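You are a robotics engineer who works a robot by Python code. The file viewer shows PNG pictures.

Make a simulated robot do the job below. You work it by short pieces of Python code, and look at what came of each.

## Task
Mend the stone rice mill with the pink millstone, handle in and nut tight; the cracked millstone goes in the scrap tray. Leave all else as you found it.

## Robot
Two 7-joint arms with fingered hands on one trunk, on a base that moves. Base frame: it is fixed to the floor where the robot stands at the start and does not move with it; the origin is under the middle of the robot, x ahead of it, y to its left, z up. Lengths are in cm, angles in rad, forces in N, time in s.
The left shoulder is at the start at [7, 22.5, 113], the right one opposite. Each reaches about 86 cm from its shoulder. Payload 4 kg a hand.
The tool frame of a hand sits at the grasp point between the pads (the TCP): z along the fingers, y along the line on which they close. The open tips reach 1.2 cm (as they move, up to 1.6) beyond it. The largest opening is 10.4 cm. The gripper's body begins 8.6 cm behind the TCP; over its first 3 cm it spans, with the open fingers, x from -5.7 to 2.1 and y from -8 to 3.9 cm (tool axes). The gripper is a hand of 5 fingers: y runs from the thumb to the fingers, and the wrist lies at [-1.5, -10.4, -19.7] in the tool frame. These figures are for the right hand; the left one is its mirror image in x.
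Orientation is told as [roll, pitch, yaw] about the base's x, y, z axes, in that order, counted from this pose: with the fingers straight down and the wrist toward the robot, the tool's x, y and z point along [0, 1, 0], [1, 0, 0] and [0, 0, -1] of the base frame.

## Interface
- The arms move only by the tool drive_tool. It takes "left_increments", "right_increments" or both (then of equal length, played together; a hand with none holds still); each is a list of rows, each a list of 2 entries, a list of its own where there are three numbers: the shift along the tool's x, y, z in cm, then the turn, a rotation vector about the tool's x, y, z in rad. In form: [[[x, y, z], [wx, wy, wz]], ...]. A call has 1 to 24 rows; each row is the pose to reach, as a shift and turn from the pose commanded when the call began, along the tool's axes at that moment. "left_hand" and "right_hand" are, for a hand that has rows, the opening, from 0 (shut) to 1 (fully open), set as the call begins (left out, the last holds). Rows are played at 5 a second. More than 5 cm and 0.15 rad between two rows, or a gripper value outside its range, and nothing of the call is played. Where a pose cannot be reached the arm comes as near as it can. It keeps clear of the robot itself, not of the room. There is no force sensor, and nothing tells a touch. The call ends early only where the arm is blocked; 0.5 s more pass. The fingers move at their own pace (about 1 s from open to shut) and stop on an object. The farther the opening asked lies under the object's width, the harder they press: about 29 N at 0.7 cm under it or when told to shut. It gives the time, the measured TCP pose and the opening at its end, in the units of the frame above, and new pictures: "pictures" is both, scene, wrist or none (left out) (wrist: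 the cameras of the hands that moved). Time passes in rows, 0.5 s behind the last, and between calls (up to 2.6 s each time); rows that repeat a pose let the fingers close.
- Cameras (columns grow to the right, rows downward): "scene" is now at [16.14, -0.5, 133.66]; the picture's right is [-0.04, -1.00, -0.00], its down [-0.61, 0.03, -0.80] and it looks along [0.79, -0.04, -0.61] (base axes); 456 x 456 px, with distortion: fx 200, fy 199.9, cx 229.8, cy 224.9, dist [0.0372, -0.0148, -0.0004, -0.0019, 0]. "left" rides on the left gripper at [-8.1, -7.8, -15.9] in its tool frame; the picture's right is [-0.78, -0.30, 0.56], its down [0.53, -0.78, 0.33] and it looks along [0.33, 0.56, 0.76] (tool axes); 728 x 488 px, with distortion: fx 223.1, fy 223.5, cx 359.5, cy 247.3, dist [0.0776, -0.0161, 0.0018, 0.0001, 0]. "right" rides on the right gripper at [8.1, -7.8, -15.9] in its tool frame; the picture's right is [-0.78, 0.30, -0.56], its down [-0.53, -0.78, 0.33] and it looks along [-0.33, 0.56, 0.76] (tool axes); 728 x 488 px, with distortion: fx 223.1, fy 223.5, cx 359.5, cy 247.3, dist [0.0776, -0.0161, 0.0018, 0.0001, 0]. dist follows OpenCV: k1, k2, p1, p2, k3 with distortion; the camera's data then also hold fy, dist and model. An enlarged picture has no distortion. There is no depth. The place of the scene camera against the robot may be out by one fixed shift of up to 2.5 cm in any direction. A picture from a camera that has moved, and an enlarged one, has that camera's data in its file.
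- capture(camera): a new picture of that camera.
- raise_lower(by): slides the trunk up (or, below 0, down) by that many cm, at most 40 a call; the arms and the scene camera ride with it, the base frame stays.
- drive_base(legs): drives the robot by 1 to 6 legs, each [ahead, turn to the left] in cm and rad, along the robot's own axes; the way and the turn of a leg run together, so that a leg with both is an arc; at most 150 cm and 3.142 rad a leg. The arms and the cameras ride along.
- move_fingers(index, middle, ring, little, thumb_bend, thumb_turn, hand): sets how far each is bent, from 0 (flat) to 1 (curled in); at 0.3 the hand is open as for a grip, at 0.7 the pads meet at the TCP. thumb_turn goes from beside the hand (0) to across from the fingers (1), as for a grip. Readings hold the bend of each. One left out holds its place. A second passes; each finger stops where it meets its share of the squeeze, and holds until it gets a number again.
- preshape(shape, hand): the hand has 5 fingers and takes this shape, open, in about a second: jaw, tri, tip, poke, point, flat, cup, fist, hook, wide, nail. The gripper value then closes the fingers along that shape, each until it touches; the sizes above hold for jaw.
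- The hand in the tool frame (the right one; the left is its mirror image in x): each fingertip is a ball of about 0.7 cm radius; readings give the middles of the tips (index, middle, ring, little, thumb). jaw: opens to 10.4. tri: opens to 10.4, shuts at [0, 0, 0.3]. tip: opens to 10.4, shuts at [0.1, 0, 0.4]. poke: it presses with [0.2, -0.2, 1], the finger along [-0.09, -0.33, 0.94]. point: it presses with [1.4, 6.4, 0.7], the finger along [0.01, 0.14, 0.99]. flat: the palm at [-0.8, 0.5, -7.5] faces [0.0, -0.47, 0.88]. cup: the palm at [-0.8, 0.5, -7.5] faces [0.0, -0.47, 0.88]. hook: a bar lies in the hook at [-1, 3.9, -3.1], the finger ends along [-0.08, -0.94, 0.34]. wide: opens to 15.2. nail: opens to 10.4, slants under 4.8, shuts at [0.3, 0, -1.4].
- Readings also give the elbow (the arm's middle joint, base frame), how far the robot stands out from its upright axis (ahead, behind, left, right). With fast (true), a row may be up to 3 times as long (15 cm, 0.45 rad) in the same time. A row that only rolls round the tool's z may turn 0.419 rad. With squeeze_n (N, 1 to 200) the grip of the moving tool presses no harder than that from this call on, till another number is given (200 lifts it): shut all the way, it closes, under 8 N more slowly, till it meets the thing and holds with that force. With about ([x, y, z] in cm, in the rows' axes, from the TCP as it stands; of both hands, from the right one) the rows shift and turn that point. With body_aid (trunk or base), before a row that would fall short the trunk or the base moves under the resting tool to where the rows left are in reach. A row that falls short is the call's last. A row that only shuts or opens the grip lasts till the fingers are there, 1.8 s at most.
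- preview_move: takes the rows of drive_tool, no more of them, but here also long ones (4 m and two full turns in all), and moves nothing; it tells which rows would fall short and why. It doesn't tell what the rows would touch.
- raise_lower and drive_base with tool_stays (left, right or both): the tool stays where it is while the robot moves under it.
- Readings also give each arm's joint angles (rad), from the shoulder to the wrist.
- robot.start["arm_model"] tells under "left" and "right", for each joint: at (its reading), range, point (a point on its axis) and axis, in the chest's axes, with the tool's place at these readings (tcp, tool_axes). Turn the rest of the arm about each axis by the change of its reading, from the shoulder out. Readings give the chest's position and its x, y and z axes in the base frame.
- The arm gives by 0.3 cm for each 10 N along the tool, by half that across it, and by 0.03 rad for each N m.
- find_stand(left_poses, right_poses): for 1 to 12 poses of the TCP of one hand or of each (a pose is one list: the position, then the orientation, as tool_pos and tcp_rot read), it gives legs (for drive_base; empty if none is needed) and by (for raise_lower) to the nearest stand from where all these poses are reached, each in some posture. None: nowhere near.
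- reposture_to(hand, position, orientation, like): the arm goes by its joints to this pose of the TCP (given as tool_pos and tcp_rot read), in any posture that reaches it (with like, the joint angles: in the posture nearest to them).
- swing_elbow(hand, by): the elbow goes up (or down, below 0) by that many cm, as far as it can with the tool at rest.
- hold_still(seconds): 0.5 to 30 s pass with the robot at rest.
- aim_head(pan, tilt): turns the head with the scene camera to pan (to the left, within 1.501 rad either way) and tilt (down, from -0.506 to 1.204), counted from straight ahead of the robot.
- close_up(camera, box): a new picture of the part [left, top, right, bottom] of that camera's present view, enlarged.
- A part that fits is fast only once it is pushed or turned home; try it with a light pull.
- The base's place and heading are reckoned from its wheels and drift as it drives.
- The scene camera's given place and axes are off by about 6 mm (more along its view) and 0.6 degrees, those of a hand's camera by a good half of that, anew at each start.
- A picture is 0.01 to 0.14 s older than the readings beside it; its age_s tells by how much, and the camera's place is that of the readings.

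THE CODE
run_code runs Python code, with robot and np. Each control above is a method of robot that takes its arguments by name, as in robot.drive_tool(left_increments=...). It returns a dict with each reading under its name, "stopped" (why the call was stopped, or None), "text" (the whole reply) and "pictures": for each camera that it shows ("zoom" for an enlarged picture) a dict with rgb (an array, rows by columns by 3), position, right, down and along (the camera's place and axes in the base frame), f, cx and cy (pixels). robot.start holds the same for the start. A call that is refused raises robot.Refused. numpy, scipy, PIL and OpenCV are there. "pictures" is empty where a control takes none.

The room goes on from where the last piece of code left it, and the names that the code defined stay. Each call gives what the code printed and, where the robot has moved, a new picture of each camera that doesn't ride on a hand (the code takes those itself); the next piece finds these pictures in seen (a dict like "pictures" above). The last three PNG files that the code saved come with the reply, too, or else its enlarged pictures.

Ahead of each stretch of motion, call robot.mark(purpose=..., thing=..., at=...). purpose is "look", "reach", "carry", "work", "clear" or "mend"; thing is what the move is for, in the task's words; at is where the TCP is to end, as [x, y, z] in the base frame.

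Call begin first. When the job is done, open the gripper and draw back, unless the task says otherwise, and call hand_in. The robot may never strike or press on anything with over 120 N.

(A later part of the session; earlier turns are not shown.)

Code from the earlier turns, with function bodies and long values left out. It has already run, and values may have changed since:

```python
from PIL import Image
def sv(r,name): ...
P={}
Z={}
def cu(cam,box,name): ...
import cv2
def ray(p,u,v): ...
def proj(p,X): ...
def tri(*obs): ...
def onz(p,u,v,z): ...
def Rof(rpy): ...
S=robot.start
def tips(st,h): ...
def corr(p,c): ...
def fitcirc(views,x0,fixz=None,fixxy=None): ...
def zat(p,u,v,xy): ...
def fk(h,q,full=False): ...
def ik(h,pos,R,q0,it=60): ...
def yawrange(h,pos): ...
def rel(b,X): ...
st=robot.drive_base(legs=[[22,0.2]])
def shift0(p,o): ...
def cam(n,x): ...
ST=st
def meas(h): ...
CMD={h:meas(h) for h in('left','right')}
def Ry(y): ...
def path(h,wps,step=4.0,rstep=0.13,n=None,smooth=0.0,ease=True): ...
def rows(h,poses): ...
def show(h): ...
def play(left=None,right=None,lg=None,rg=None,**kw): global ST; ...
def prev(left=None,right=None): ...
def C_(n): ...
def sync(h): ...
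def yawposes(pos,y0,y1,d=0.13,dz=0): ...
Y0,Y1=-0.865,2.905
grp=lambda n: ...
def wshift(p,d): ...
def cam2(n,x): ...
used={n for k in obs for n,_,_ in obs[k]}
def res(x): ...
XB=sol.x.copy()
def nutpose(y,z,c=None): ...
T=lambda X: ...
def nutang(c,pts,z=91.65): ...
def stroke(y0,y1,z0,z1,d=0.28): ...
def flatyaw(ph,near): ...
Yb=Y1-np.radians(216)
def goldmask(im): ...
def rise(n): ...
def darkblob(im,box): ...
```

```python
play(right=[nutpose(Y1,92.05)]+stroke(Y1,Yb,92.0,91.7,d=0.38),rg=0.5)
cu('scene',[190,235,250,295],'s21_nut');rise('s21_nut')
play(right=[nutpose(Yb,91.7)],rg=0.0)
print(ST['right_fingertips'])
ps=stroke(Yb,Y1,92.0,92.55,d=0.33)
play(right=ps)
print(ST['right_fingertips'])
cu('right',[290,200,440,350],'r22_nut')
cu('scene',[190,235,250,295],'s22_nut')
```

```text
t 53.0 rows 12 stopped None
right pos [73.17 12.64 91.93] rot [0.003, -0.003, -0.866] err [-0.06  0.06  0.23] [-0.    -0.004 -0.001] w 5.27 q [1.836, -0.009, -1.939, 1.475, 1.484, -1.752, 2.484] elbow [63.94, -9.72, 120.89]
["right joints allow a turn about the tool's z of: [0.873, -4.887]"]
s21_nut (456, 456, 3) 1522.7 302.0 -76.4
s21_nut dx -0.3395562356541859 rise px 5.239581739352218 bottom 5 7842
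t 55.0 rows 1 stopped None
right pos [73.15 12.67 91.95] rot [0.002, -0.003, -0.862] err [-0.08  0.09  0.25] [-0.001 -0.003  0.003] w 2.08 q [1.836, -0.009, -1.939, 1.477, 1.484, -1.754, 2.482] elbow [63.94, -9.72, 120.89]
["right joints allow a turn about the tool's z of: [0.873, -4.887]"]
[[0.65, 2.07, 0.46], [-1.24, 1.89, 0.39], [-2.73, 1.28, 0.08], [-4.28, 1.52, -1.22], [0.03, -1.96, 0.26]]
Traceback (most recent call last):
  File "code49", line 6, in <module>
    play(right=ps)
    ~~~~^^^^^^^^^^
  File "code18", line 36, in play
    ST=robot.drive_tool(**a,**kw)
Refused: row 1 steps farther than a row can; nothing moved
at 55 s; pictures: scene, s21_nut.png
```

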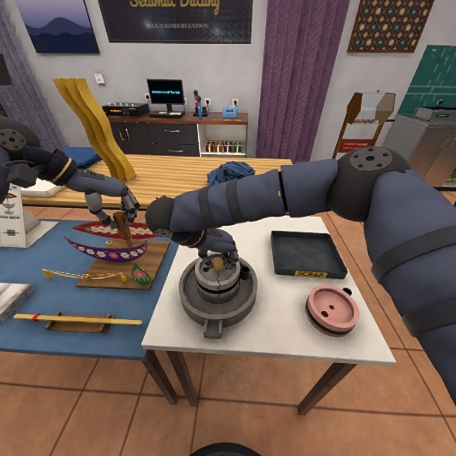

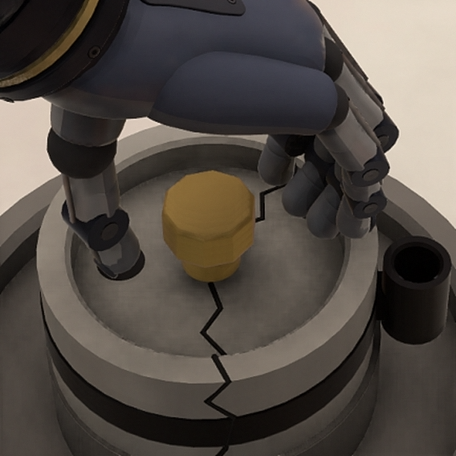

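```python
play(right=stroke(Yb,Y1,91.7,92.6,d=0.33))
print(ST['right_fingertips'])
cu('right',[290,200,440,350],'r22_nut')
cu('scene',[190,235,250,295],'s22_nut')
```

```text
t 58.1 rows 13 stopped None
right pos [73.37 12.5  92.15] rot [-0.004, 0.002, 2.901] err [ 0.14 -0.08 -0.45] [ 0.003 -0.003 -0.004] w 1.94 q [1.562, 0.124, -1.585, 0.935, 2.19, -1.74, -1.838] elbow [65.65, -13.89, 112.51]
["right joints allow a turn about the tool's z of: [4.712, -1.222]"]
[[0.71, 1.99, 0.41], [-1.2, 1.76, 0.4], [-2.73, 1.28, 0.08], [-4.28, 1.52, -1.22], [0.09, -1.88, 0.29]]
r22_nut (485, 728, 3) 732.6 346.3 154.5
s22_nut (456, 456, 3) 1522.7 302.0 -76.4
at 58 s; pictures: scene, r22_nut.png, s22_nut.png
```

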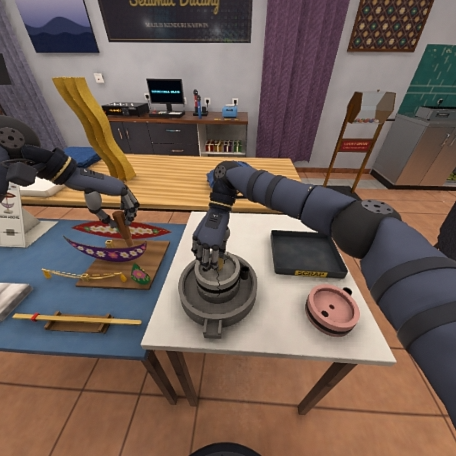

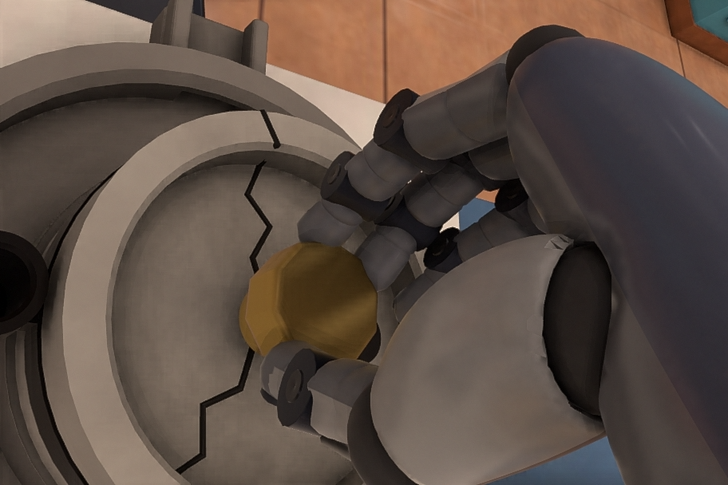

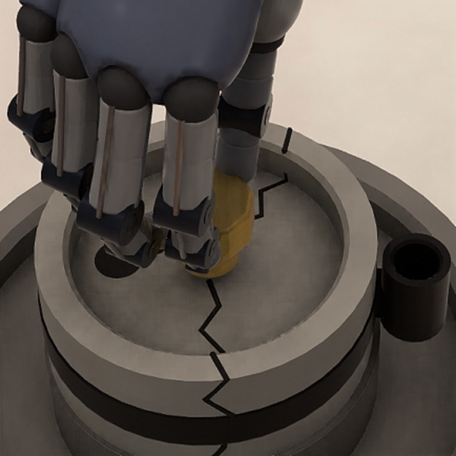

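```python
play(right=[nutpose(Y1,92.15)]+stroke(Y1,Yb,92.15,91.8,d=0.38),rg=0.5)
cu('scene',[190,235,250,295],'s23_nut');rise('s23_nut')
play(right=[nutpose(Yb,91.8)],rg=0.0)
print(ST['right_fingertips'])
play(right=stroke(Yb,Y1,91.8,92.7,d=0.33))
print(ST['right_fingertips'])
cu('right',[290,200,440,350],'r24_nut')
cu('scene',[190,235,250,295],'s24_nut')
```

```text
t 61.4 rows 12 stopped None
right pos [73.3  12.61 91.96] rot [0.001, -0.005, -0.864] err [0.07 0.03 0.16] [-0.003 -0.004  0.001] w 5.17 q [1.805, 0.002, -1.899, 1.473, 1.447, -1.792, 2.477] elbow [63.88, -10.1, 120.24]
["right joints allow a turn about the tool's z of: [0.873, -4.887]"]
s23_nut (456, 456, 3) 1522.7 302.0 -76.4
s23_nut dx -0.41861295257521647 rise px 6.42677205507394 bottom 6 7844
t 62.9 rows 1 stopped None
right pos [73.04 12.65 91.77] rot [0.001, -0.003, -0.864] err [-0.19  0.07 -0.03] [-0.002 -0.003  0.001] w 2.57 q [1.805, 0.003, -1.899, 1.477, 1.445, -1.791, 2.477] elbow [64.06, -10.23, 120.1]
["right joints allow a turn about the tool's z of: [0.873, -4.887]"]
[[0.55, 2.03, 0.34], [-1.08, 1.93, 0.44], [-2.74, 1.35, -0.02], [-4.34, 1.59, -1.26], [0.15, -1.97, 0.26]]
t 66.2 rows 13 stopped None
right pos [73.4  12.57 92.11] rot [-0.005, -0.001, 2.898] err [ 0.17 -0.01 -0.59] [ 0.005 -0.    -0.007] w 2.07 q [1.559, 0.124, -1.569, 0.93, 2.183, -1.749, -1.834] elbow [65.43, -13.84, 112.22]
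["right joints allow a turn about the tool's z of: [4.887, -1.222]"]
[[0.73, 2.03, 0.34], [-1.08, 1.93, 0.44], [-2.72, 1.28, 0.01], [-4.27, 1.56, -1.2], [0.19, -1.98, 0.26]]
r24_nut (485, 728, 3) 732.6 346.3 154.5
s24_nut (456, 456, 3) 1522.7 302.0 -76.4
at 66 s; pictures: scene, s23_nut.png, r24_nut.png, s24_nut.png
```

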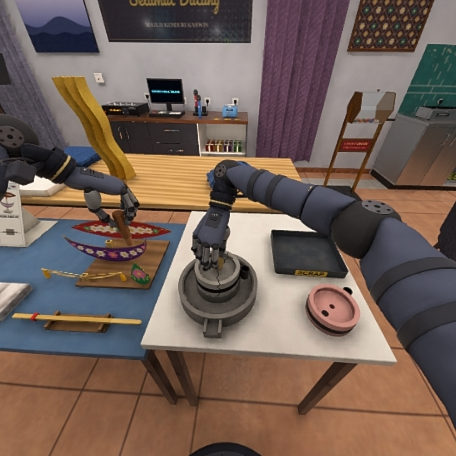

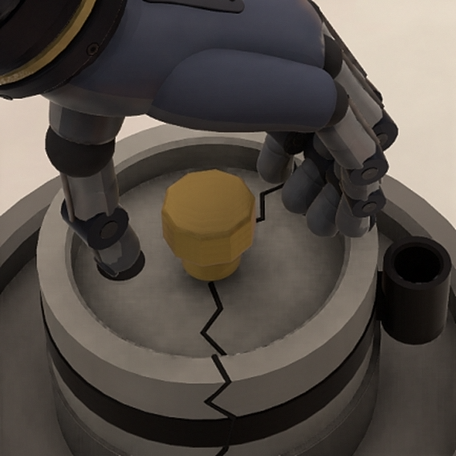

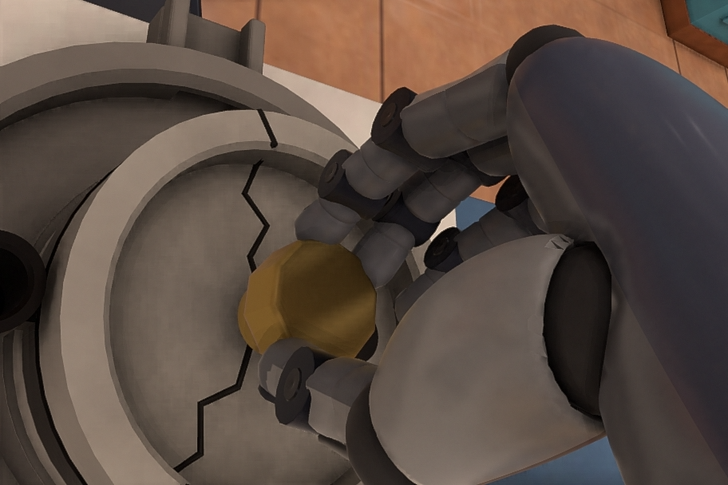

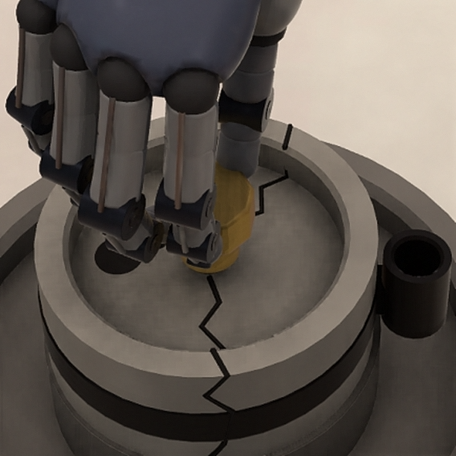

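```python
nstroke=6
def unscrew_once():
    global nstroke
    zg=91.4+0.075*nstroke
    play(right=[nutpose(Y1,zg+0.35)]+stroke(Y1,Yb,zg+0.35,zg,d=0.38),rg=0.5)
    cu('scene',[190,235,250,295],'s_u');rise('s_u')
    play(right=[nutpose(Yb,zg)],rg=0.0)
    play(right=stroke(Yb,Y1,zg,zg+0.85,d=0.33));nstroke+=1
    print(ST['right_fingertips'])
    return ST['right_tool_pos'][2]-CMD['right'][0][2]
e=unscrew_once();print(nstroke,e)
cu('right',[290,200,440,350],'r24_nut')
cu('scene',[190,235,250,295],'s24_nut')
```

```text
t 69.3 rows 12 stopped None
right pos [73.05 12.57 91.98] rot [0.007, -0.002, -0.867] err [-0.18 -0.01  0.13] [ 0.003 -0.007 -0.002] w 5.25 q [1.859, -0.014, -1.96, 1.482, 1.51, -1.733, 2.491] elbow [63.32, -9.56, 121.6]
["right joints allow a turn about the tool's z of: [0.873, -4.887]"]
s_u (456, 456, 3) 1522.7 302.0 -76.4
s_u dx -0.25974987238387826 rise px 8.586702399183253 bottom 8 7836
t 72.0 rows 1 stopped None
right pos [73.03 12.57 91.98] rot [0.004, 0.002, -0.865] err [-0.2  -0.01  0.13] [ 0.004 -0.002 -0.   ] w 2.31 q [1.859, -0.012, -1.96, 1.482, 1.51, -1.731, 2.487] elbow [63.58, -10.06, 121.88]
["right joints allow a turn about the tool's z of: [0.873, -4.887]"]
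t 76.0 rows 13 stopped None
right pos [73.14 12.64 92.79] rot [0.0, 0.005, 2.902] err [-0.09  0.06  0.09] [-0.001 -0.005 -0.003] w 2.28 q [1.567, 0.119, -1.58, 0.932, 2.19, -1.749, -1.829] elbow [65.45, -13.6, 112.88]
["right joints allow a turn about the tool's z of: [4.712, -1.222]"]
[[0.66, 2.19, 0.4], [-1.14, 1.9, 0.41], [-2.68, 1.51, -0.03], [-4.18, 1.72, -1.18], [0.2, -1.92, 0.28]]
7 0.09000000000000341
r24_nut (485, 728, 3) 732.6 346.3 154.5
s24_nut (456, 456, 3) 1522.7 302.0 -76.4
at 76 s; pictures: scene, s_u.png, r24_nut.png, s24_nut.png
```

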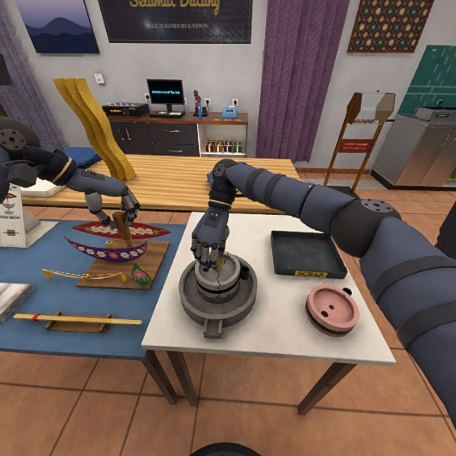

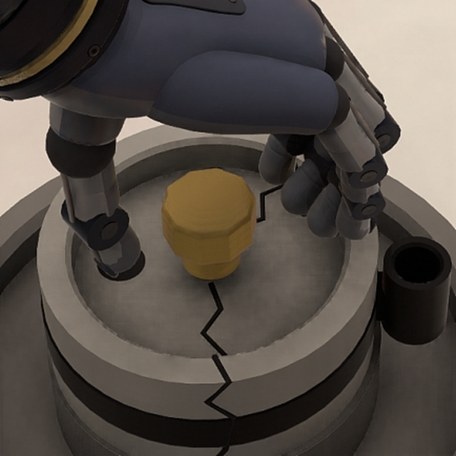

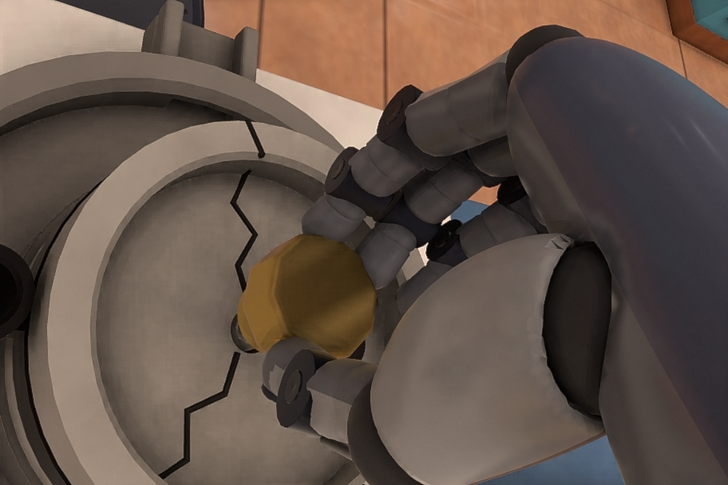

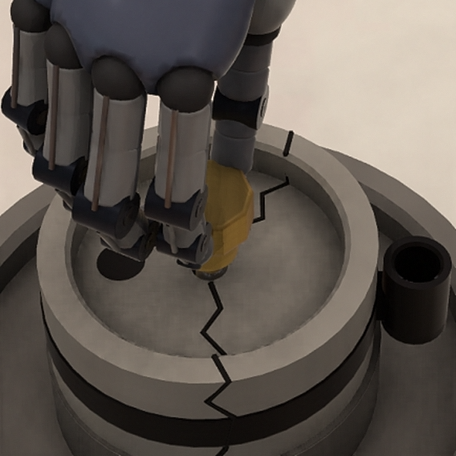

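```python
robot.mark(purpose='carry',thing='nut',at=[66.5,-5.5,81])
play(right=[nutpose(Y1,93.5),nutpose(Y1-0.14,94.6),nutpose(Y1-0.28,95.7),nutpose(Y1-0.42,96.5)])
cu('right',[270,220,400,350],'r25_nut')
cu('scene',[190,225,250,285],'s25_nut')
cu('left',[390,100,480,190],'l25_nut')
```

```text
t 77.2 rows 4 stopped None
right pos [73.05 12.62 96.6 ] rot [-0.005, -0.003, 2.483] err [-0.18  0.04  0.1 ] [ 0.006 -0.001 -0.002] w 2.27 q [1.6, 0.281, -1.525, 1.157, 2.211, -1.513, -1.401] elbow [66.0, -19.13, 114.37]
["right joints allow a turn about the tool's z of: [4.538, -1.571]"]
r25_nut (485, 728, 3) 847.2 455.2 103.1
s25_nut (456, 456, 3) 1522.7 302.0 -0.7
l25_nut (485, 728, 3) 1242.0 -46.2 796.9
at 77 s; pictures: scene, r25_nut.png, s25_nut.png, l25_nut.png
```

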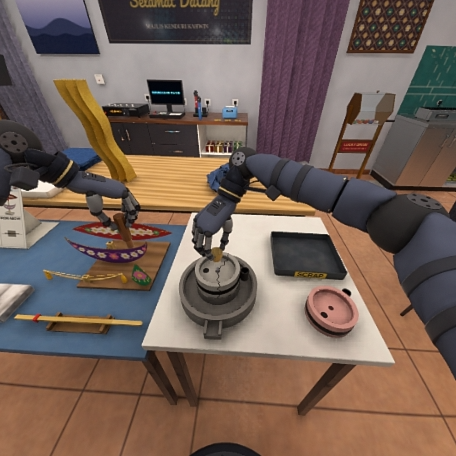

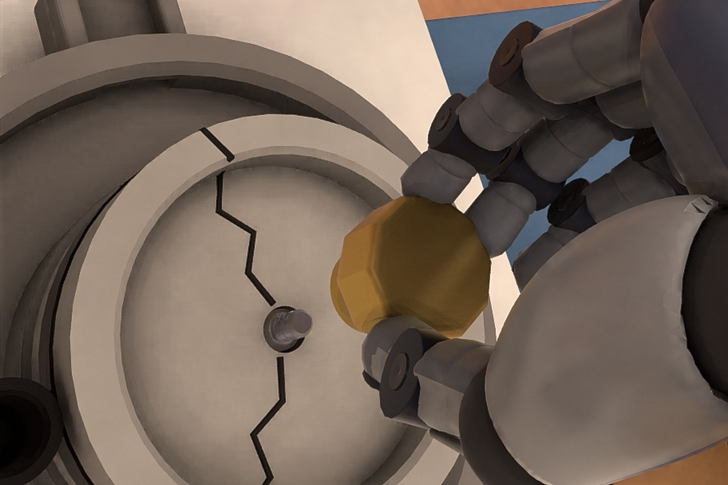

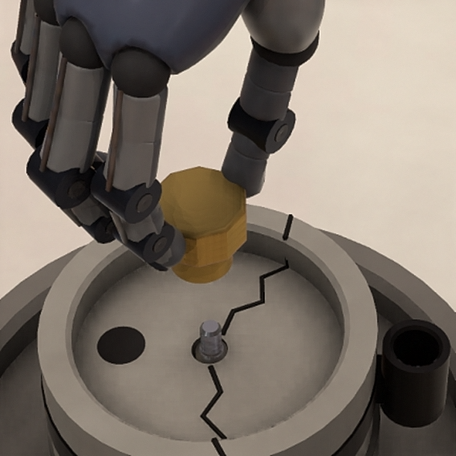

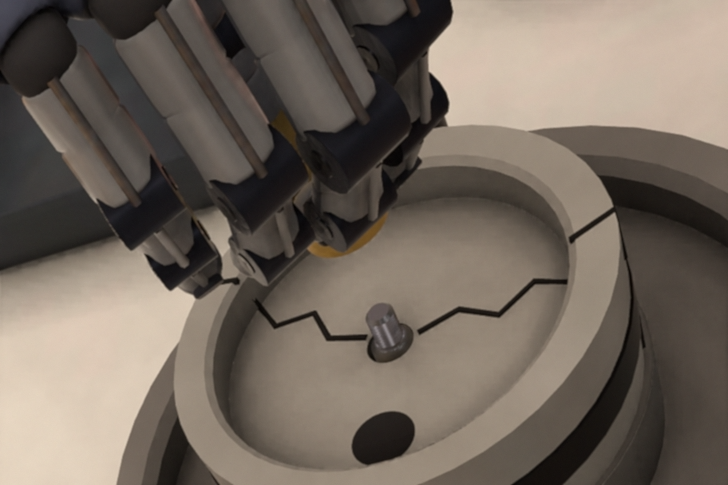

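```python
Rr,Sc,L=C_('r25_nut'),C_('s25_nut'),C_('l25_nut')
STUD,e=tri((Rr,300,321),(Sc,210,326),(L,379,312));print('stud',STUD,e)
print('hole',tri((Rr,284,329),(Sc,210,350),(L,390,344)))
p,R=meas('right');T=lambda X:R.T@(X-p)
X,e=tri((Rr,432,268),(Sc,203,199));print('nut top',X,T(X),e)
x,e=fitcirc([(Rr,[(338,262),(331,285),(338,312),(355,330)]),(Sc,[(178,276),(200,283),(220,278),(231,264)]),(L,[(312,251),(335,257),(362,247),(383,223)])],[73.2,12.6,93.7,1.04]);print('neck bottom',x,T(x[:3]),e)
ZC={n:cam2(n,XB) for n in used}
print('pink bottom',fitcirc([(ZC['r_pink'],[(170,265),(190,318),(260,382),(350,416),(410,407)]),(ZC['s_pink'],[(198,358),(230,402),(305,426),(370,407)]),(ZC['l_pink'],[(243,375),(290,425),(380,442),(520,417)]),(ZC['s1_pink'],[(99,265),(125,338),(200,405),(290,426),(345,412)])],[71,-20,78,6.5]))
NP=np.array([66.5,-5.5]);Yn=0.45
ps=path('right',[([71,3,95],Ry(1.6)),([NP[0],NP[1],89],Ry(0.7)),([NP[0],NP[1],83],Ry(Yn))],step=3.5,rstep=0.14,smooth=2);print(len(ps));prev(right=ps)
```

```text
stud [73.195 12.476 89.894] [0.159 0.121 0.052]
hole (array([73.248, 12.554, 88.512]), array([0.129, 0.086, 0.053]))
nut top [72.937 12.462 96.748] [ 0.193 -0.008 -0.149] [0.064 0.064]
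neck bottom [72.97  12.618 93.759  1.113] [0.065 0.054 2.841] 0.11783037345567304
pink bottom (array([ 71.629, -19.467,  78.003,   6.327]), np.float64(0.25417488754603745))
16
every row is in reach
right fingertips at the last pose, as now bent (base frame): [[68.1, -3.9, 82.7], [68.6, -5.6, 82.7], [68.9, -7.3, 83.1], [69.8, -8.6, 84.3], [64.8, -6.3, 82.8]]
at 77 s; pictures: scene
```

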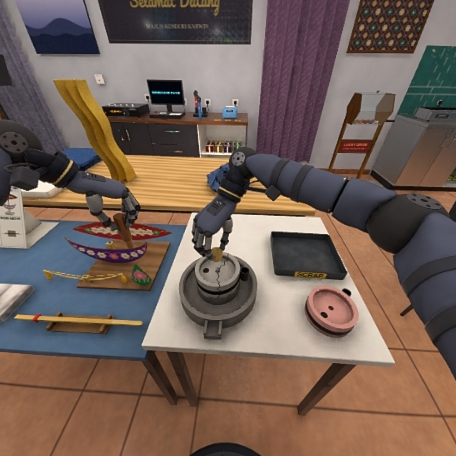

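```python
Yn=1.2
ps=path('right',[([70.5,3,95],Ry(1.9)),([NP[0],NP[1],89.5],Ry(1.35)),([NP[0],NP[1],82.2],Ry(Yn))],step=3.5,rstep=0.14,smooth=1.5);print(len(ps))
play(right=ps)
cu('right',[270,220,400,350],'r26_nut')
cu('scene',[255,280,325,350],'s26_nut')
cu('right',[420,20,728,260],'r26_x')
```

```text
12
t 80.0 rows 12 stopped None
right pos [66.7  -5.45 82.42] rot [0.003, -0.002, 1.201] err [0.2  0.05 0.22] [0.003 0.002 0.001] w 2.23 q [1.47, 1.126, -1.854, 2.168, 1.23, -0.644, 0.141] elbow [53.92, -43.9, 111.2]
["right joints allow a turn about the tool's z of: [2.443, -3.316]"]
r26_nut (485, 728, 3) 847.2 455.2 103.1
s26_nut (456, 456, 3) 1312.1 -164.8 -357.8
r26_x (485, 728, 3) 476.1 -19.5 458.3
at 80 s; pictures: scene, r26_nut.png, s26_nut.png, r26_x.png
```

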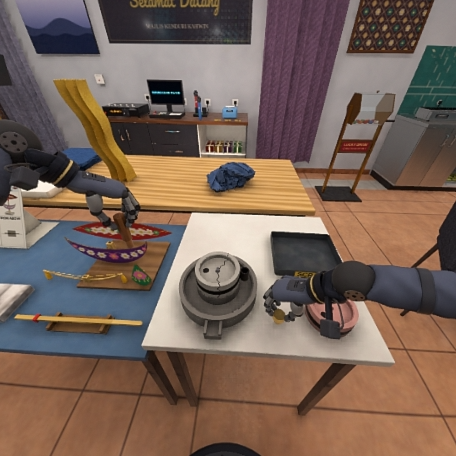

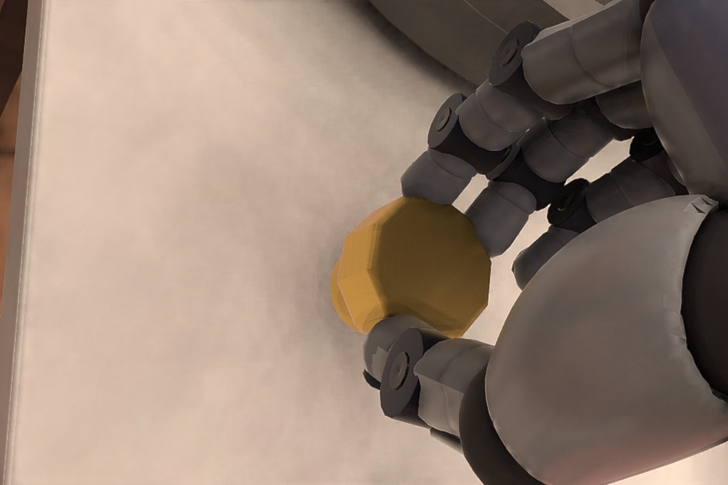

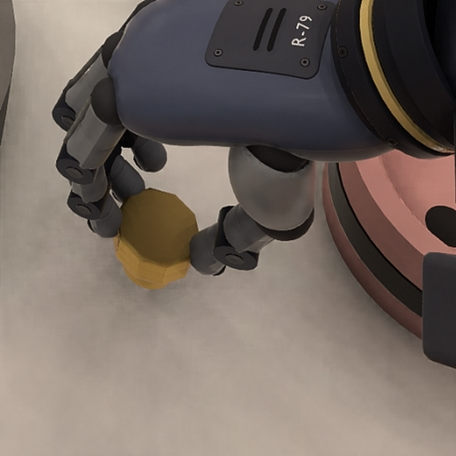

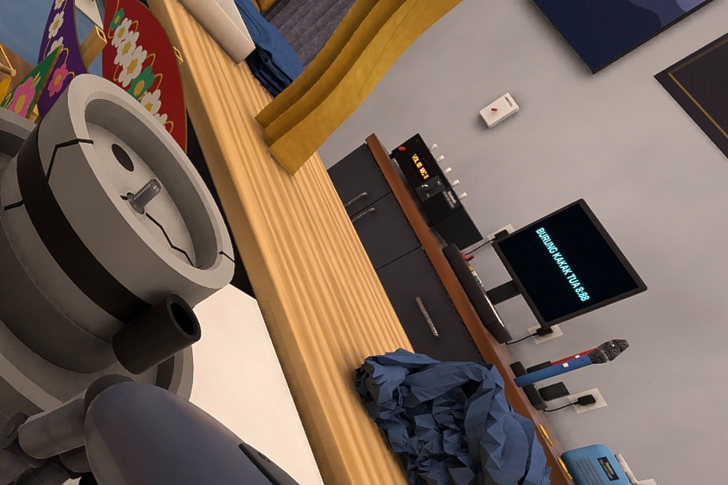

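```python
play(right=[([NP[0],NP[1],z],Ry(Yn)) for z in (81.4,80.85,80.5)] and [(np.array([NP[0],NP[1],z]),Ry(Yn)) for z in (81.4,80.85,80.5)])
print(ST['right_fingertips'])
cu('right',[270,220,400,350],'r27_nut')
cu('scene',[255,280,325,350],'s27_nut')
```

```text
t 81.0 rows 3 stopped None
right pos [66.52 -5.47 80.99] rot [0.002, -0.004, 1.201] err [0.02 0.03 0.49] [0.004 0.    0.001] w 2.23 q [1.429, 1.117, -1.861, 2.152, 1.183, -0.616, 0.154] elbow [54.09, -43.5, 110.71]
["right joints allow a turn about the tool's z of: [2.443, -3.316]"]
[[0.76, 2.13, 0.39], [-1.14, 1.9, 0.41], [-2.68, 1.51, -0.03], [-4.18, 1.72, -1.18], [0.01, -1.79, 0.22]]
r27_nut (485, 728, 3) 847.2 455.2 103.1
s27_nut (456, 456, 3) 1312.1 -164.8 -357.8
at 81 s; pictures: scene, r27_nut.png, s27_nut.png
```

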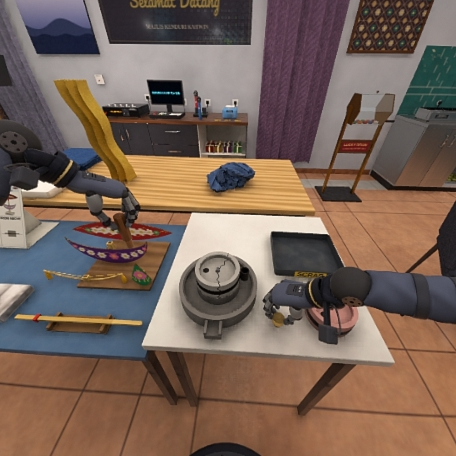

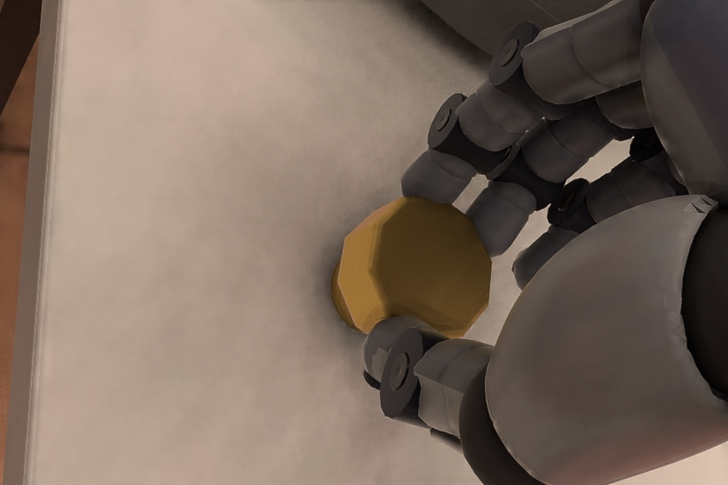

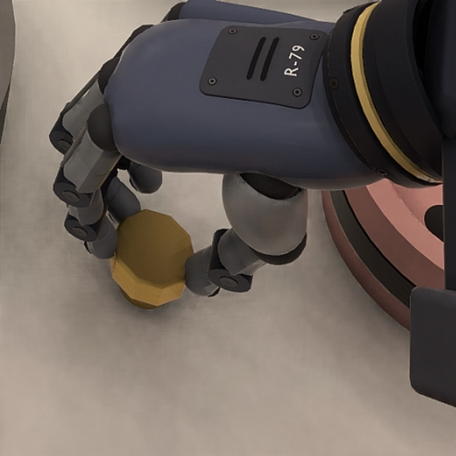

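```python
robot.mark(purpose='reach',thing='cracked millstone',at=[73,13,87])
NUTPOSE=(CMD['right'][0].copy(),CMD['right'][1].copy())
AX=np.array([73.22,12.53]);Ys=0.55
def stonepose(c,y,z,off=(-0.6,0)):
    R=Ry(y);return (np.array([c[0],c[1],z])-R@[off[0],off[1],0],R)
hold=[(CMD['right'][0]+[0,0,0.2],Ry(Yn))]
ps=path('right',[([NP[0],NP[1],86],Ry(Yn)),([68,-2,93],Ry(1.0)),stonepose(AX,Ys,94.0)],step=3.8,smooth=1.0)
play(right=hold+ps,rg=0.55)
ST=robot.preshape(shape='wide',hand='right');show('right');print(ST['right_fingertips'],ST['right_bend'])
r=robot.capture(camera='right');sv(r,'w')
cu('scene',[170,200,310,340],'s28')
```

```text
t 83.4 rows 10 stopped None
right pos [72.73 13.11 94.28] rot [-0.001, 0.005, 0.551] err [-0.176  0.068  0.28 ] [-0.003  0.004  0.001] w 5.66 q [1.667, 0.447, -1.662, 1.901, 1.035, -1.237, 1.229] elbow [65.32, -24.92, 116.29]
["right joints allow a turn about the tool's z of: [2.269, -3.491]"]
right pos [72.73 13.1  94.25] rot [-0.001, 0.003, 0.553] err [-0.176  0.058  0.25 ] [-0.002  0.002  0.003] w 14.77 q [1.665, 0.449, -1.662, 1.904, 1.033, -1.236, 1.227] elbow [65.32, -24.92, 116.29]
[[0.57, 8.06, -1.26], [-1.12, 8.22, -1.21], [-2.83, 7.9, -1.44], [-4.47, 7.29, -3.17], [-0.12, -8.15, -1.26]] [0.16, 0.16, 0.16, 0.07, 0.0, 1.0]
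right {'position': array([ 61.91,  15.94, 110.15]), 'right': array([ 0.661, -0.503,  0.556]), 'down': array([-0.381, -0.864, -0.328]), 'along': array([ 0.646,  0.005, -0.763]), 'f': 223.1, 'cx': 359.5, 'cy': 247.3, 'fy': 223.5, 'dist': array([ 0.078, -0.016,  0.002,  0.   ,  0.   ]), 'model': 'radial', 'age_s': 0.04} (488, 728, 3)
s28 (456, 456, 3) 654.5 194.6 82.0
at 84 s; pictures: scene, w_right.png, s28.png
```

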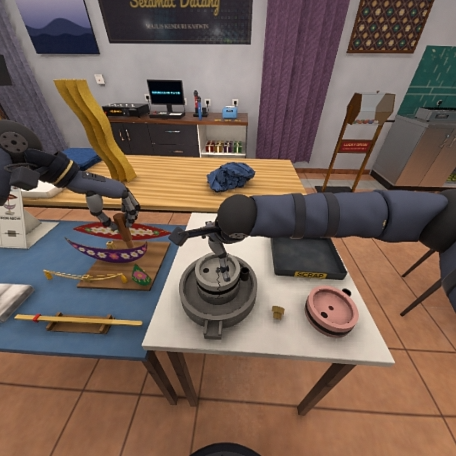

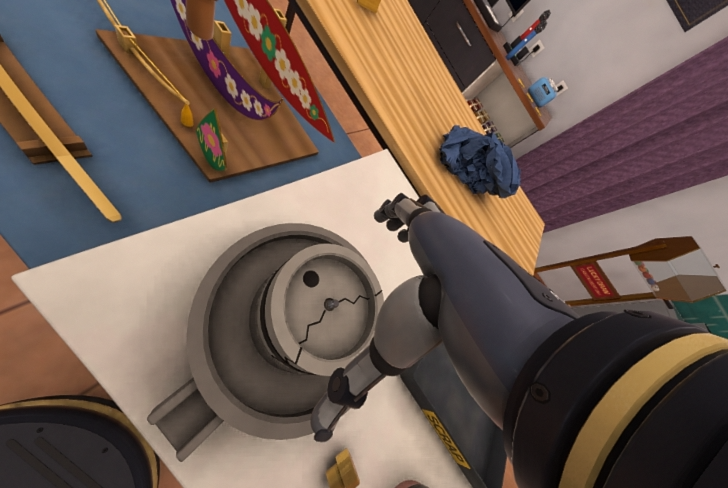

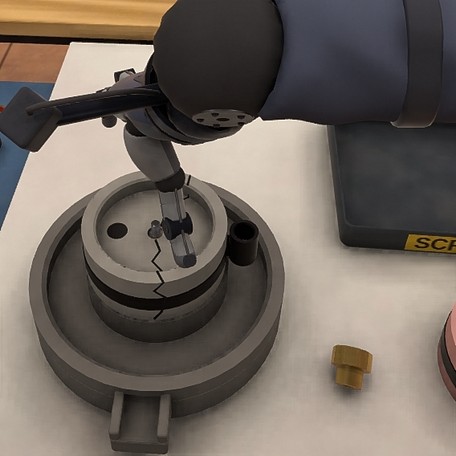

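```python
cu('right',[290,180,480,460],'r28_h')
cu('scene',[190,215,250,290],'s28_h')
cu('left',[340,0,560,220],'l28_h')
```

```text
r28_h (485, 728, 3) 404.9 319.5 121.0
s28_h (456, 456, 3) 1217.8 287.1 60.4
l28_h (485, 728, 3) 524.2 162.3 546.9
at 84 s; pictures: r28_h.png, s28_h.png, l28_h.png
```

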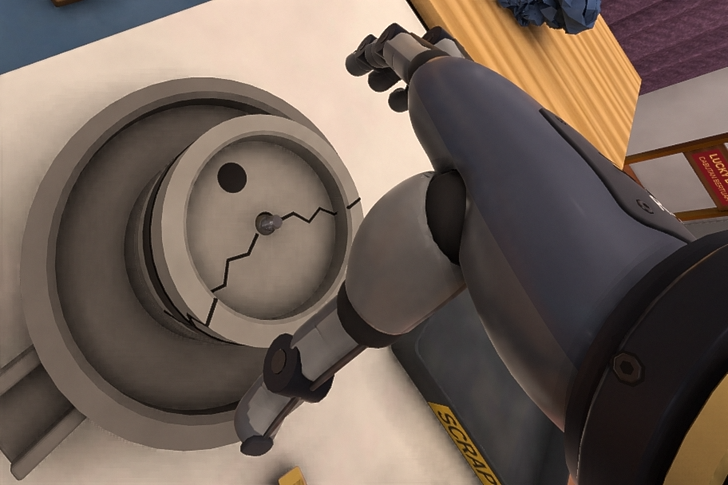

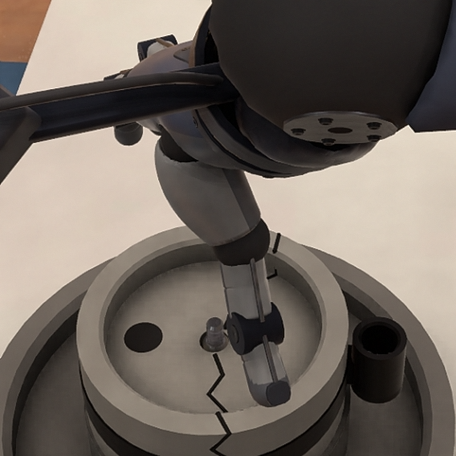

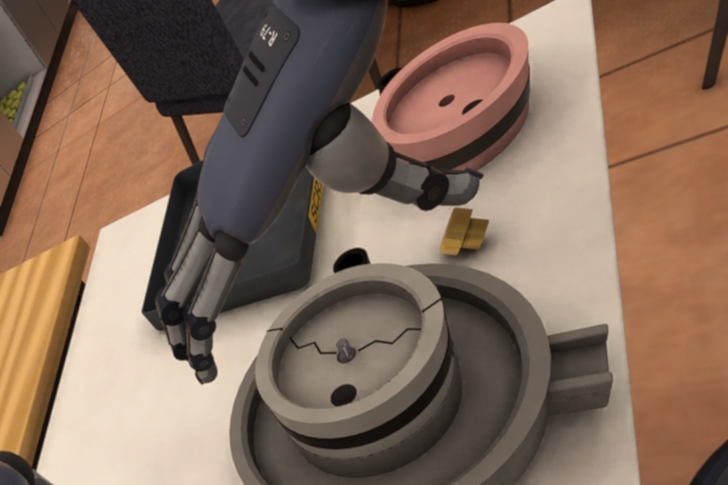

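```python
p,R=meas('right');T=lambda X:R.T@(X-p)
def ontoolx(c,u,v,x):
    o,d=ray(c,u,v);o=T(o);d=R.T@d;return o+d*(x-o[0])/d[0]
L=C_('l28_h')
for n,u,v,x in[('th tip',466,187,0),('th IP',432,189,0),('th MCP',382,172,0),('th base',325,135,0),('ix tip',205,371,.6),('ix DIP',201,332,.6),('ix PIP?',202,330,.6),('ix MCP',231,246,.6)]:
    print(n,ontoolx(L,u,v,x))
for n,a,b,c in [('IP',(299,368),(256,330),(432,189)),('MCP',(368,315),(241,243),(382,172)),('tip',(254,425),(268,385),(466,187))]:
    X,e=tri((C_('r28_h'),*a),(C_('s28_h'),*b),(L,*c));print(n,T(X),e)
print('stud',tri((C_('r28_h'),277,221),(C_('s28_h'),214,323),(L,342,344)), onz(C_('r28_h'),277,221,89.9),onz(C_('r28_h'),267,224,88.52))
```

```text
th tip [ 0.    -8.248 -1.4  ]
th IP [-0.    -6.675 -2.584]
th MCP [-0.    -4.652 -5.251]
th base [ 0.    -2.796 -8.706]
ix tip [ 0.6    8.088 -1.565]
ix DIP [ 0.6    6.807 -4.239]
ix PIP? [ 0.6    6.692 -4.314]
ix MCP [ 0.6    3.008 -7.546]
IP [-0.212 -6.575 -2.657] [0.145 0.089 0.23 ]
MCP [-0.407 -4.643 -5.29 ] [0.15  0.197 0.284]
tip [-0.024 -8.278 -1.484] [0.1   0.083 0.088]
stud (array([73.266, 12.543, 89.791]), array([0.058, 0.049, 0.065])) [73.219 12.503 89.9  ] [73.307 12.477 88.52 ]
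at 84 s; pictures: none, as the robot has not moved
```

```python
def camtool(n,st,h):
    c=dict(C_(n));p=np.array(st[h+'_tool_pos']);R=Rof(st[h+'_tcp_rot'])
    c['position']=R.T@(c['position']-p)
    for k in('right','down','along'):c[k]=R.T@c[k]
    return c
def onx(c,u,v,x):
    o,d=ray(c,u,v);return o+d*(x-o[0])/d[0]
c=camtool('r1_pink',st,'right')
for n,u,v in[('tip',451,313),('IP',497,285),('MCP',572,240)]: print(n,onx(c,u,v,0))
c=camtool('r28_h',ST,'right')
for n,u,v in[('tip',254,425),('IP',299,368),('MCP',368,315)]: print(n,onx(c,u,v,0))
# left hand in jaw-open seen by the scene camera, right likewise
c=camtool('s_rh',S,'right')
for n,u,v,x in[('tip',250,414,0),('IP',259,364,0),('MCP',270,285,0),('ixtip',105,215,.6),('ixDIP',117,198,.6),('ixPIP',142,167,.6)]: print(n,onx(c,u,v,x))
cu('left',[385,115,455,180],'l28_f')
cu('left',[475,50,555,110],'l28_t')
Image.fromarray(P['left1']['rgb']).crop((270,180,420,400)).resize((600,880),Image.BICUBIC).save('cmp.png')
```

```text
tip [ 0.    -5.804  0.085]
IP [ 0.    -5.028 -1.821]
MCP [ 0.    -3.974 -4.451]
tip [ 0.    -8.37  -1.574]
IP [ 0.    -6.544 -3.239]
MCP [ 0.    -4.872 -6.016]
tip [ 0.    -5.904  0.317]
IP [ 0.    -5.192 -1.603]
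MCP [ 0.    -3.971 -4.409]
ixtip [0.6   5.831 0.327]
ixDIP [ 0.6   5.44 -0.96]
ixPIP [ 0.6    4.567 -3.327]
l28_f (485, 728, 3) 1714.9 -92.2 993.0
l28_t (485, 728, 3) 1889.6 -879.7 1582.7
at 84 s; pictures: l28_f.png, l28_t.png, cmp.png
```

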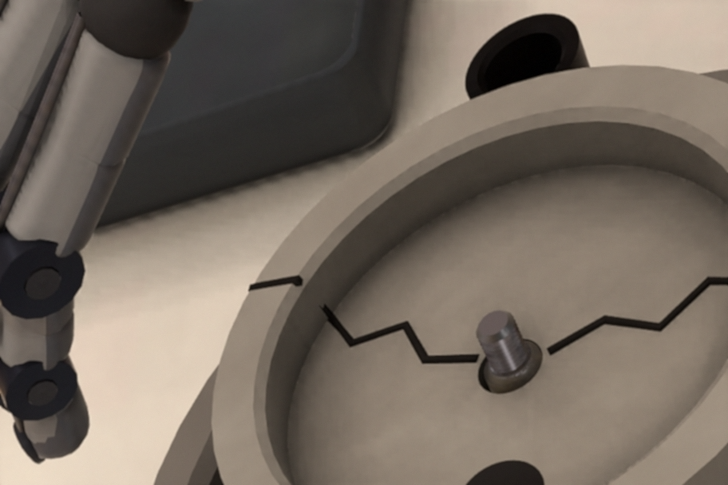

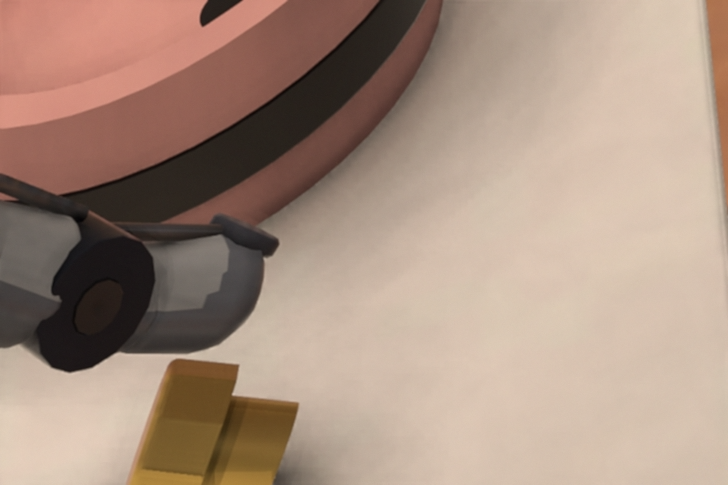

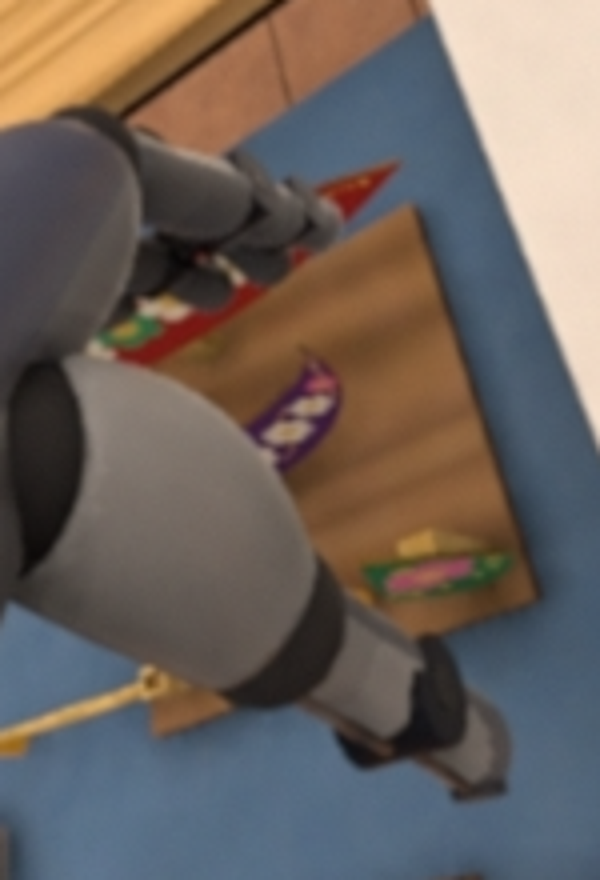

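```python
L=C_('l28_f')
for n,u,v,x in[('PIP',42,283,1.45),('DIP',42,392,1.35),('tip',55,424,0.6),('MCP',130,10,0.7)]: print(n,ontoolx(L,u,v,x))
L=C_('l28_t')
for n,u,v,x in[('IP',98,306,0.95),('tip',212,298,-0.1)]: print(n,ontoolx(L,u,v,x))
c=camtool('s_rh',S,'right');c2=camtool('r1_pink',st,'right');c3=camtool('RIGHT',S,'right') if False else None
cu('right',[340,180,450,270],'r28_f')
Image.fromarray(Z['s_rh']['rgb']).crop((70,80,250,260)).resize((720,720),Image.BICUBIC).save('cmp.png')
c=camtool('r7_nut',{'right_tool_pos':[73.2,12.27,95.35],'right_tcp_rot':[0.002,-0.002,-0.864]},'right')
print('5cm open: PIP',onx(c,404,90,1.45),'DIP',onx(c,351,143,1.35),'tip',onx(c,341,193,.6))
c=camtool('s_lh',S,'left')
print('jaw left: ', onx(c,268,160,-1.45),onx(c,277,192,-1.35))
```

```text
PIP [ 1.45   6.475 -4.948]
DIP [ 1.35   7.686 -2.838]
tip [ 0.6    8.057 -1.319]
MCP [ 0.7    3.046 -7.622]
IP [ 0.95  -6.4   -3.139]
tip [-0.1   -8.226 -1.144]
r28_f (485, 728, 3) 1212.1 174.2 362.5
5cm open: PIP [ 1.45   4.832 -2.903] DIP [ 1.35   4.121 -0.703] tip [0.6   3.304 0.418]
jaw left:  [-1.45   4.667 -3.621] [-1.35   5.117 -1.578]
at 84 s; pictures: r28_f.png, cmp.png
```

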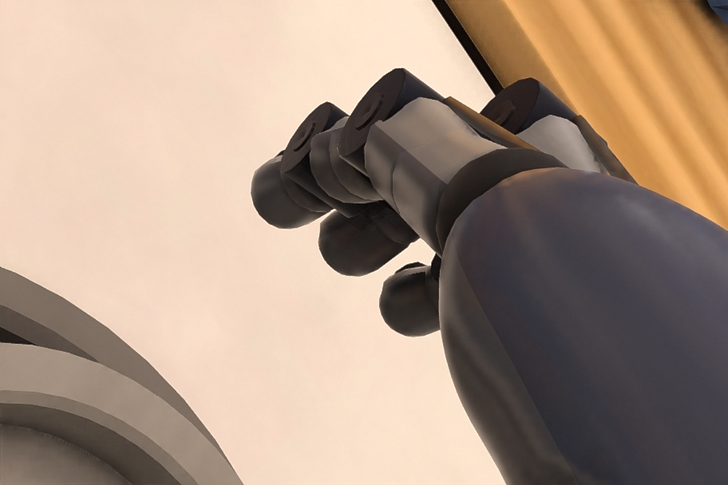

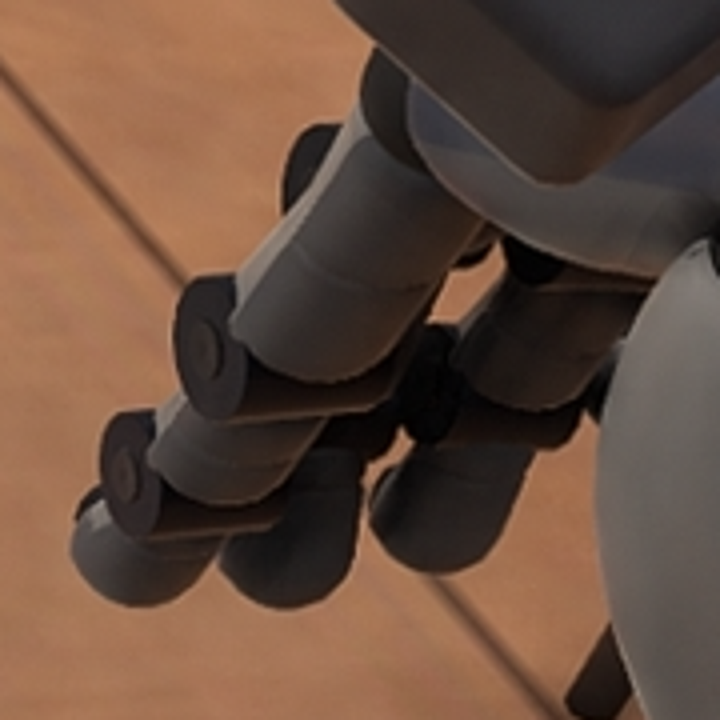

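```python
ST=robot.move_fingers(hand='right',index=0.05,middle=0.05,ring=0.04,little=0.0,thumb_bend=0.17,thumb_turn=1.0)
show('right');print(ST['right_fingertips'],ST['right_bend'])
cu('left',[360,40,540,190],'l29_h')
cu('right',[290,160,480,420],'r29_h')
```

```text
right pos [72.73 13.09 94.25] rot [-0.001, 0.003, 0.553] err [-0.176  0.048  0.25 ] [-0.002  0.002  0.003] w 14.61 q [1.665, 0.449, -1.662, 1.904, 1.033, -1.236, 1.227] elbow [65.32, -24.92, 116.29]
[[0.98, 9.01, -1.64], [-1.08, 8.9, -0.8], [-3.25, 9.18, -1.87], [-5.45, 7.62, -3.71], [0.12, -6.97, -0.28]] [0.05, 0.12, 0.05, 0.0, 0.22, 1.0]
l29_h (485, 728, 3) 759.1 68.9 672.7
r29_h (485, 728, 3) 430.4 316.7 166.3
at 86 s; pictures: scene, l29_h.png, r29_h.png
```

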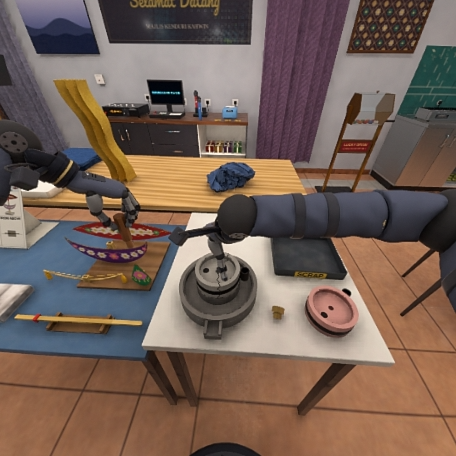

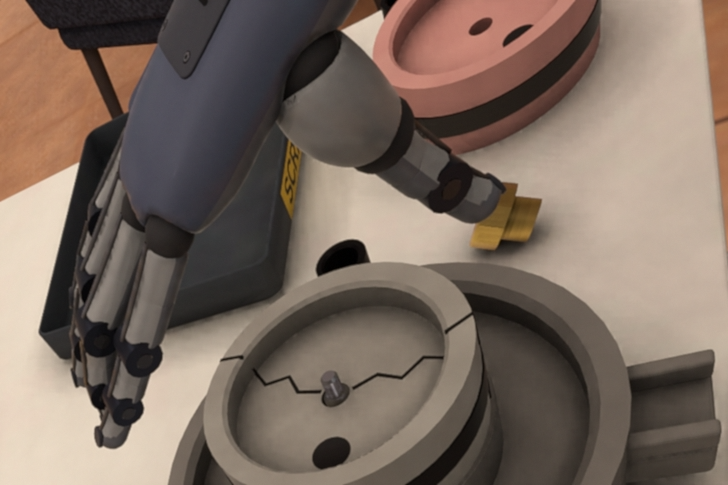

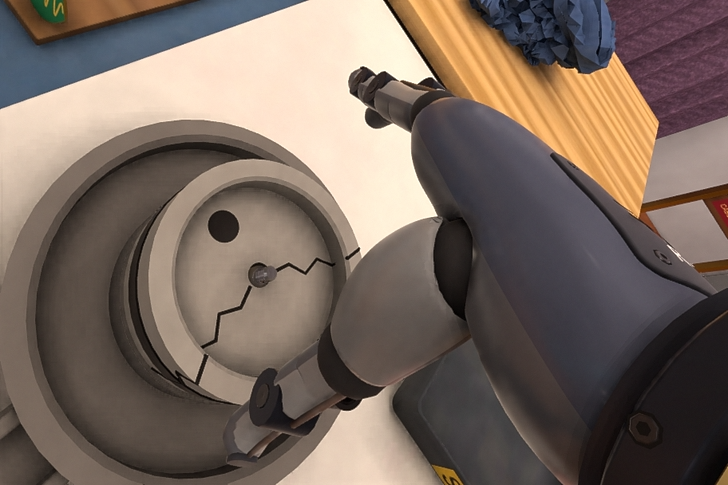

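```python
p,R=meas('right');T=lambda X:R.T@(X-p)
L=C_('l29_h')
for n,u,v,x in[('MCP',169,237,.7),('PIP',143,359,1.7),('DIP',126,411,1.7),('tip',116,433,1.0),('tMCP',390,140,0),('tIP',452,188,1.0),('ttip',480,200,.1)]: print(n,ontoolx(L,u,v,x))
print(robot.start['text'][-300:])
print([k for k in dir(robot) if not k.startswith('_')])
```

```text
MCP [ 0.7    2.989 -7.593]
PIP [ 1.7    6.003 -4.709]
DIP [ 1.7    7.796 -3.02 ]
tip [ 1.     8.91  -1.682]
tMCP [ 0.    -4.657 -4.839]
tIP [ 1.    -5.916 -2.377]
ttip [ 0.1   -7.038 -0.312]
lbow: [25.25, -42.66, 94.39]
trunk travel left (down, up): [-62.5, 31.5]
robot x, y, heading: [0.1, -0.29, -0.004]
stands out: [65.8, 27.0, 36.3, 50.5]
chest position: [-0.07, -0.04, 113.07]
chest axes: [[1.0, 0.0, -0.0002], [0.0, 1.0, 0.0001], [0.0002, -0.0001, 1.0]]
head pan, tilt: [-0.044, 0.651]
['Refused', 'start']
at 86 s; pictures: none, as the robot has not moved
```

```python
sync('right')
OFF=(-0.6,0.8)
AX=np.array([73.25,12.5])
play(right=path('right',[stonepose(AX,Ys,88.6,OFF)],step=2.2))
print(ST['right_fingertips'],ST['right_bend'])
cu('left',[360,60,540,210],'l30_h')
cu('right',[290,160,480,420],'r30_h')
cu('scene',[180,235,260,315],'s30_h')
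```

```text
t 86.9 rows 4 stopped None
right pos [72.24 12.48 88.74] rot [0.003, -0.005, 0.548] err [-0.014 -0.113  0.14 ] [ 0.005 -0.003 -0.002] w 14.7 q [1.576, 0.461, -1.73, 1.923, 0.892, -1.182, 1.3] elbow [65.32, -24.76, 113.07]
["right joints allow a turn about the tool's z of: [2.094, -3.665]"]
[[1.07, 9.1, -1.89], [-1.1, 10.04, -1.23], [-3.26, 9.4, -1.89], [-5.39, 7.53, -3.63], [0.12, -6.97, -0.28]] [0.05, 0.05, 0.04, 0.0, 0.23, 1.0]
l30_h (485, 728, 3) 752.2 71.1 606.4
r30_h (485, 728, 3) 430.4 316.7 166.3
s30_h (456, 456, 3) 1142.0 283.2 -56.6
at 87 s; pictures: scene, l30_h.png, r30_h.png, s30_h.png
```

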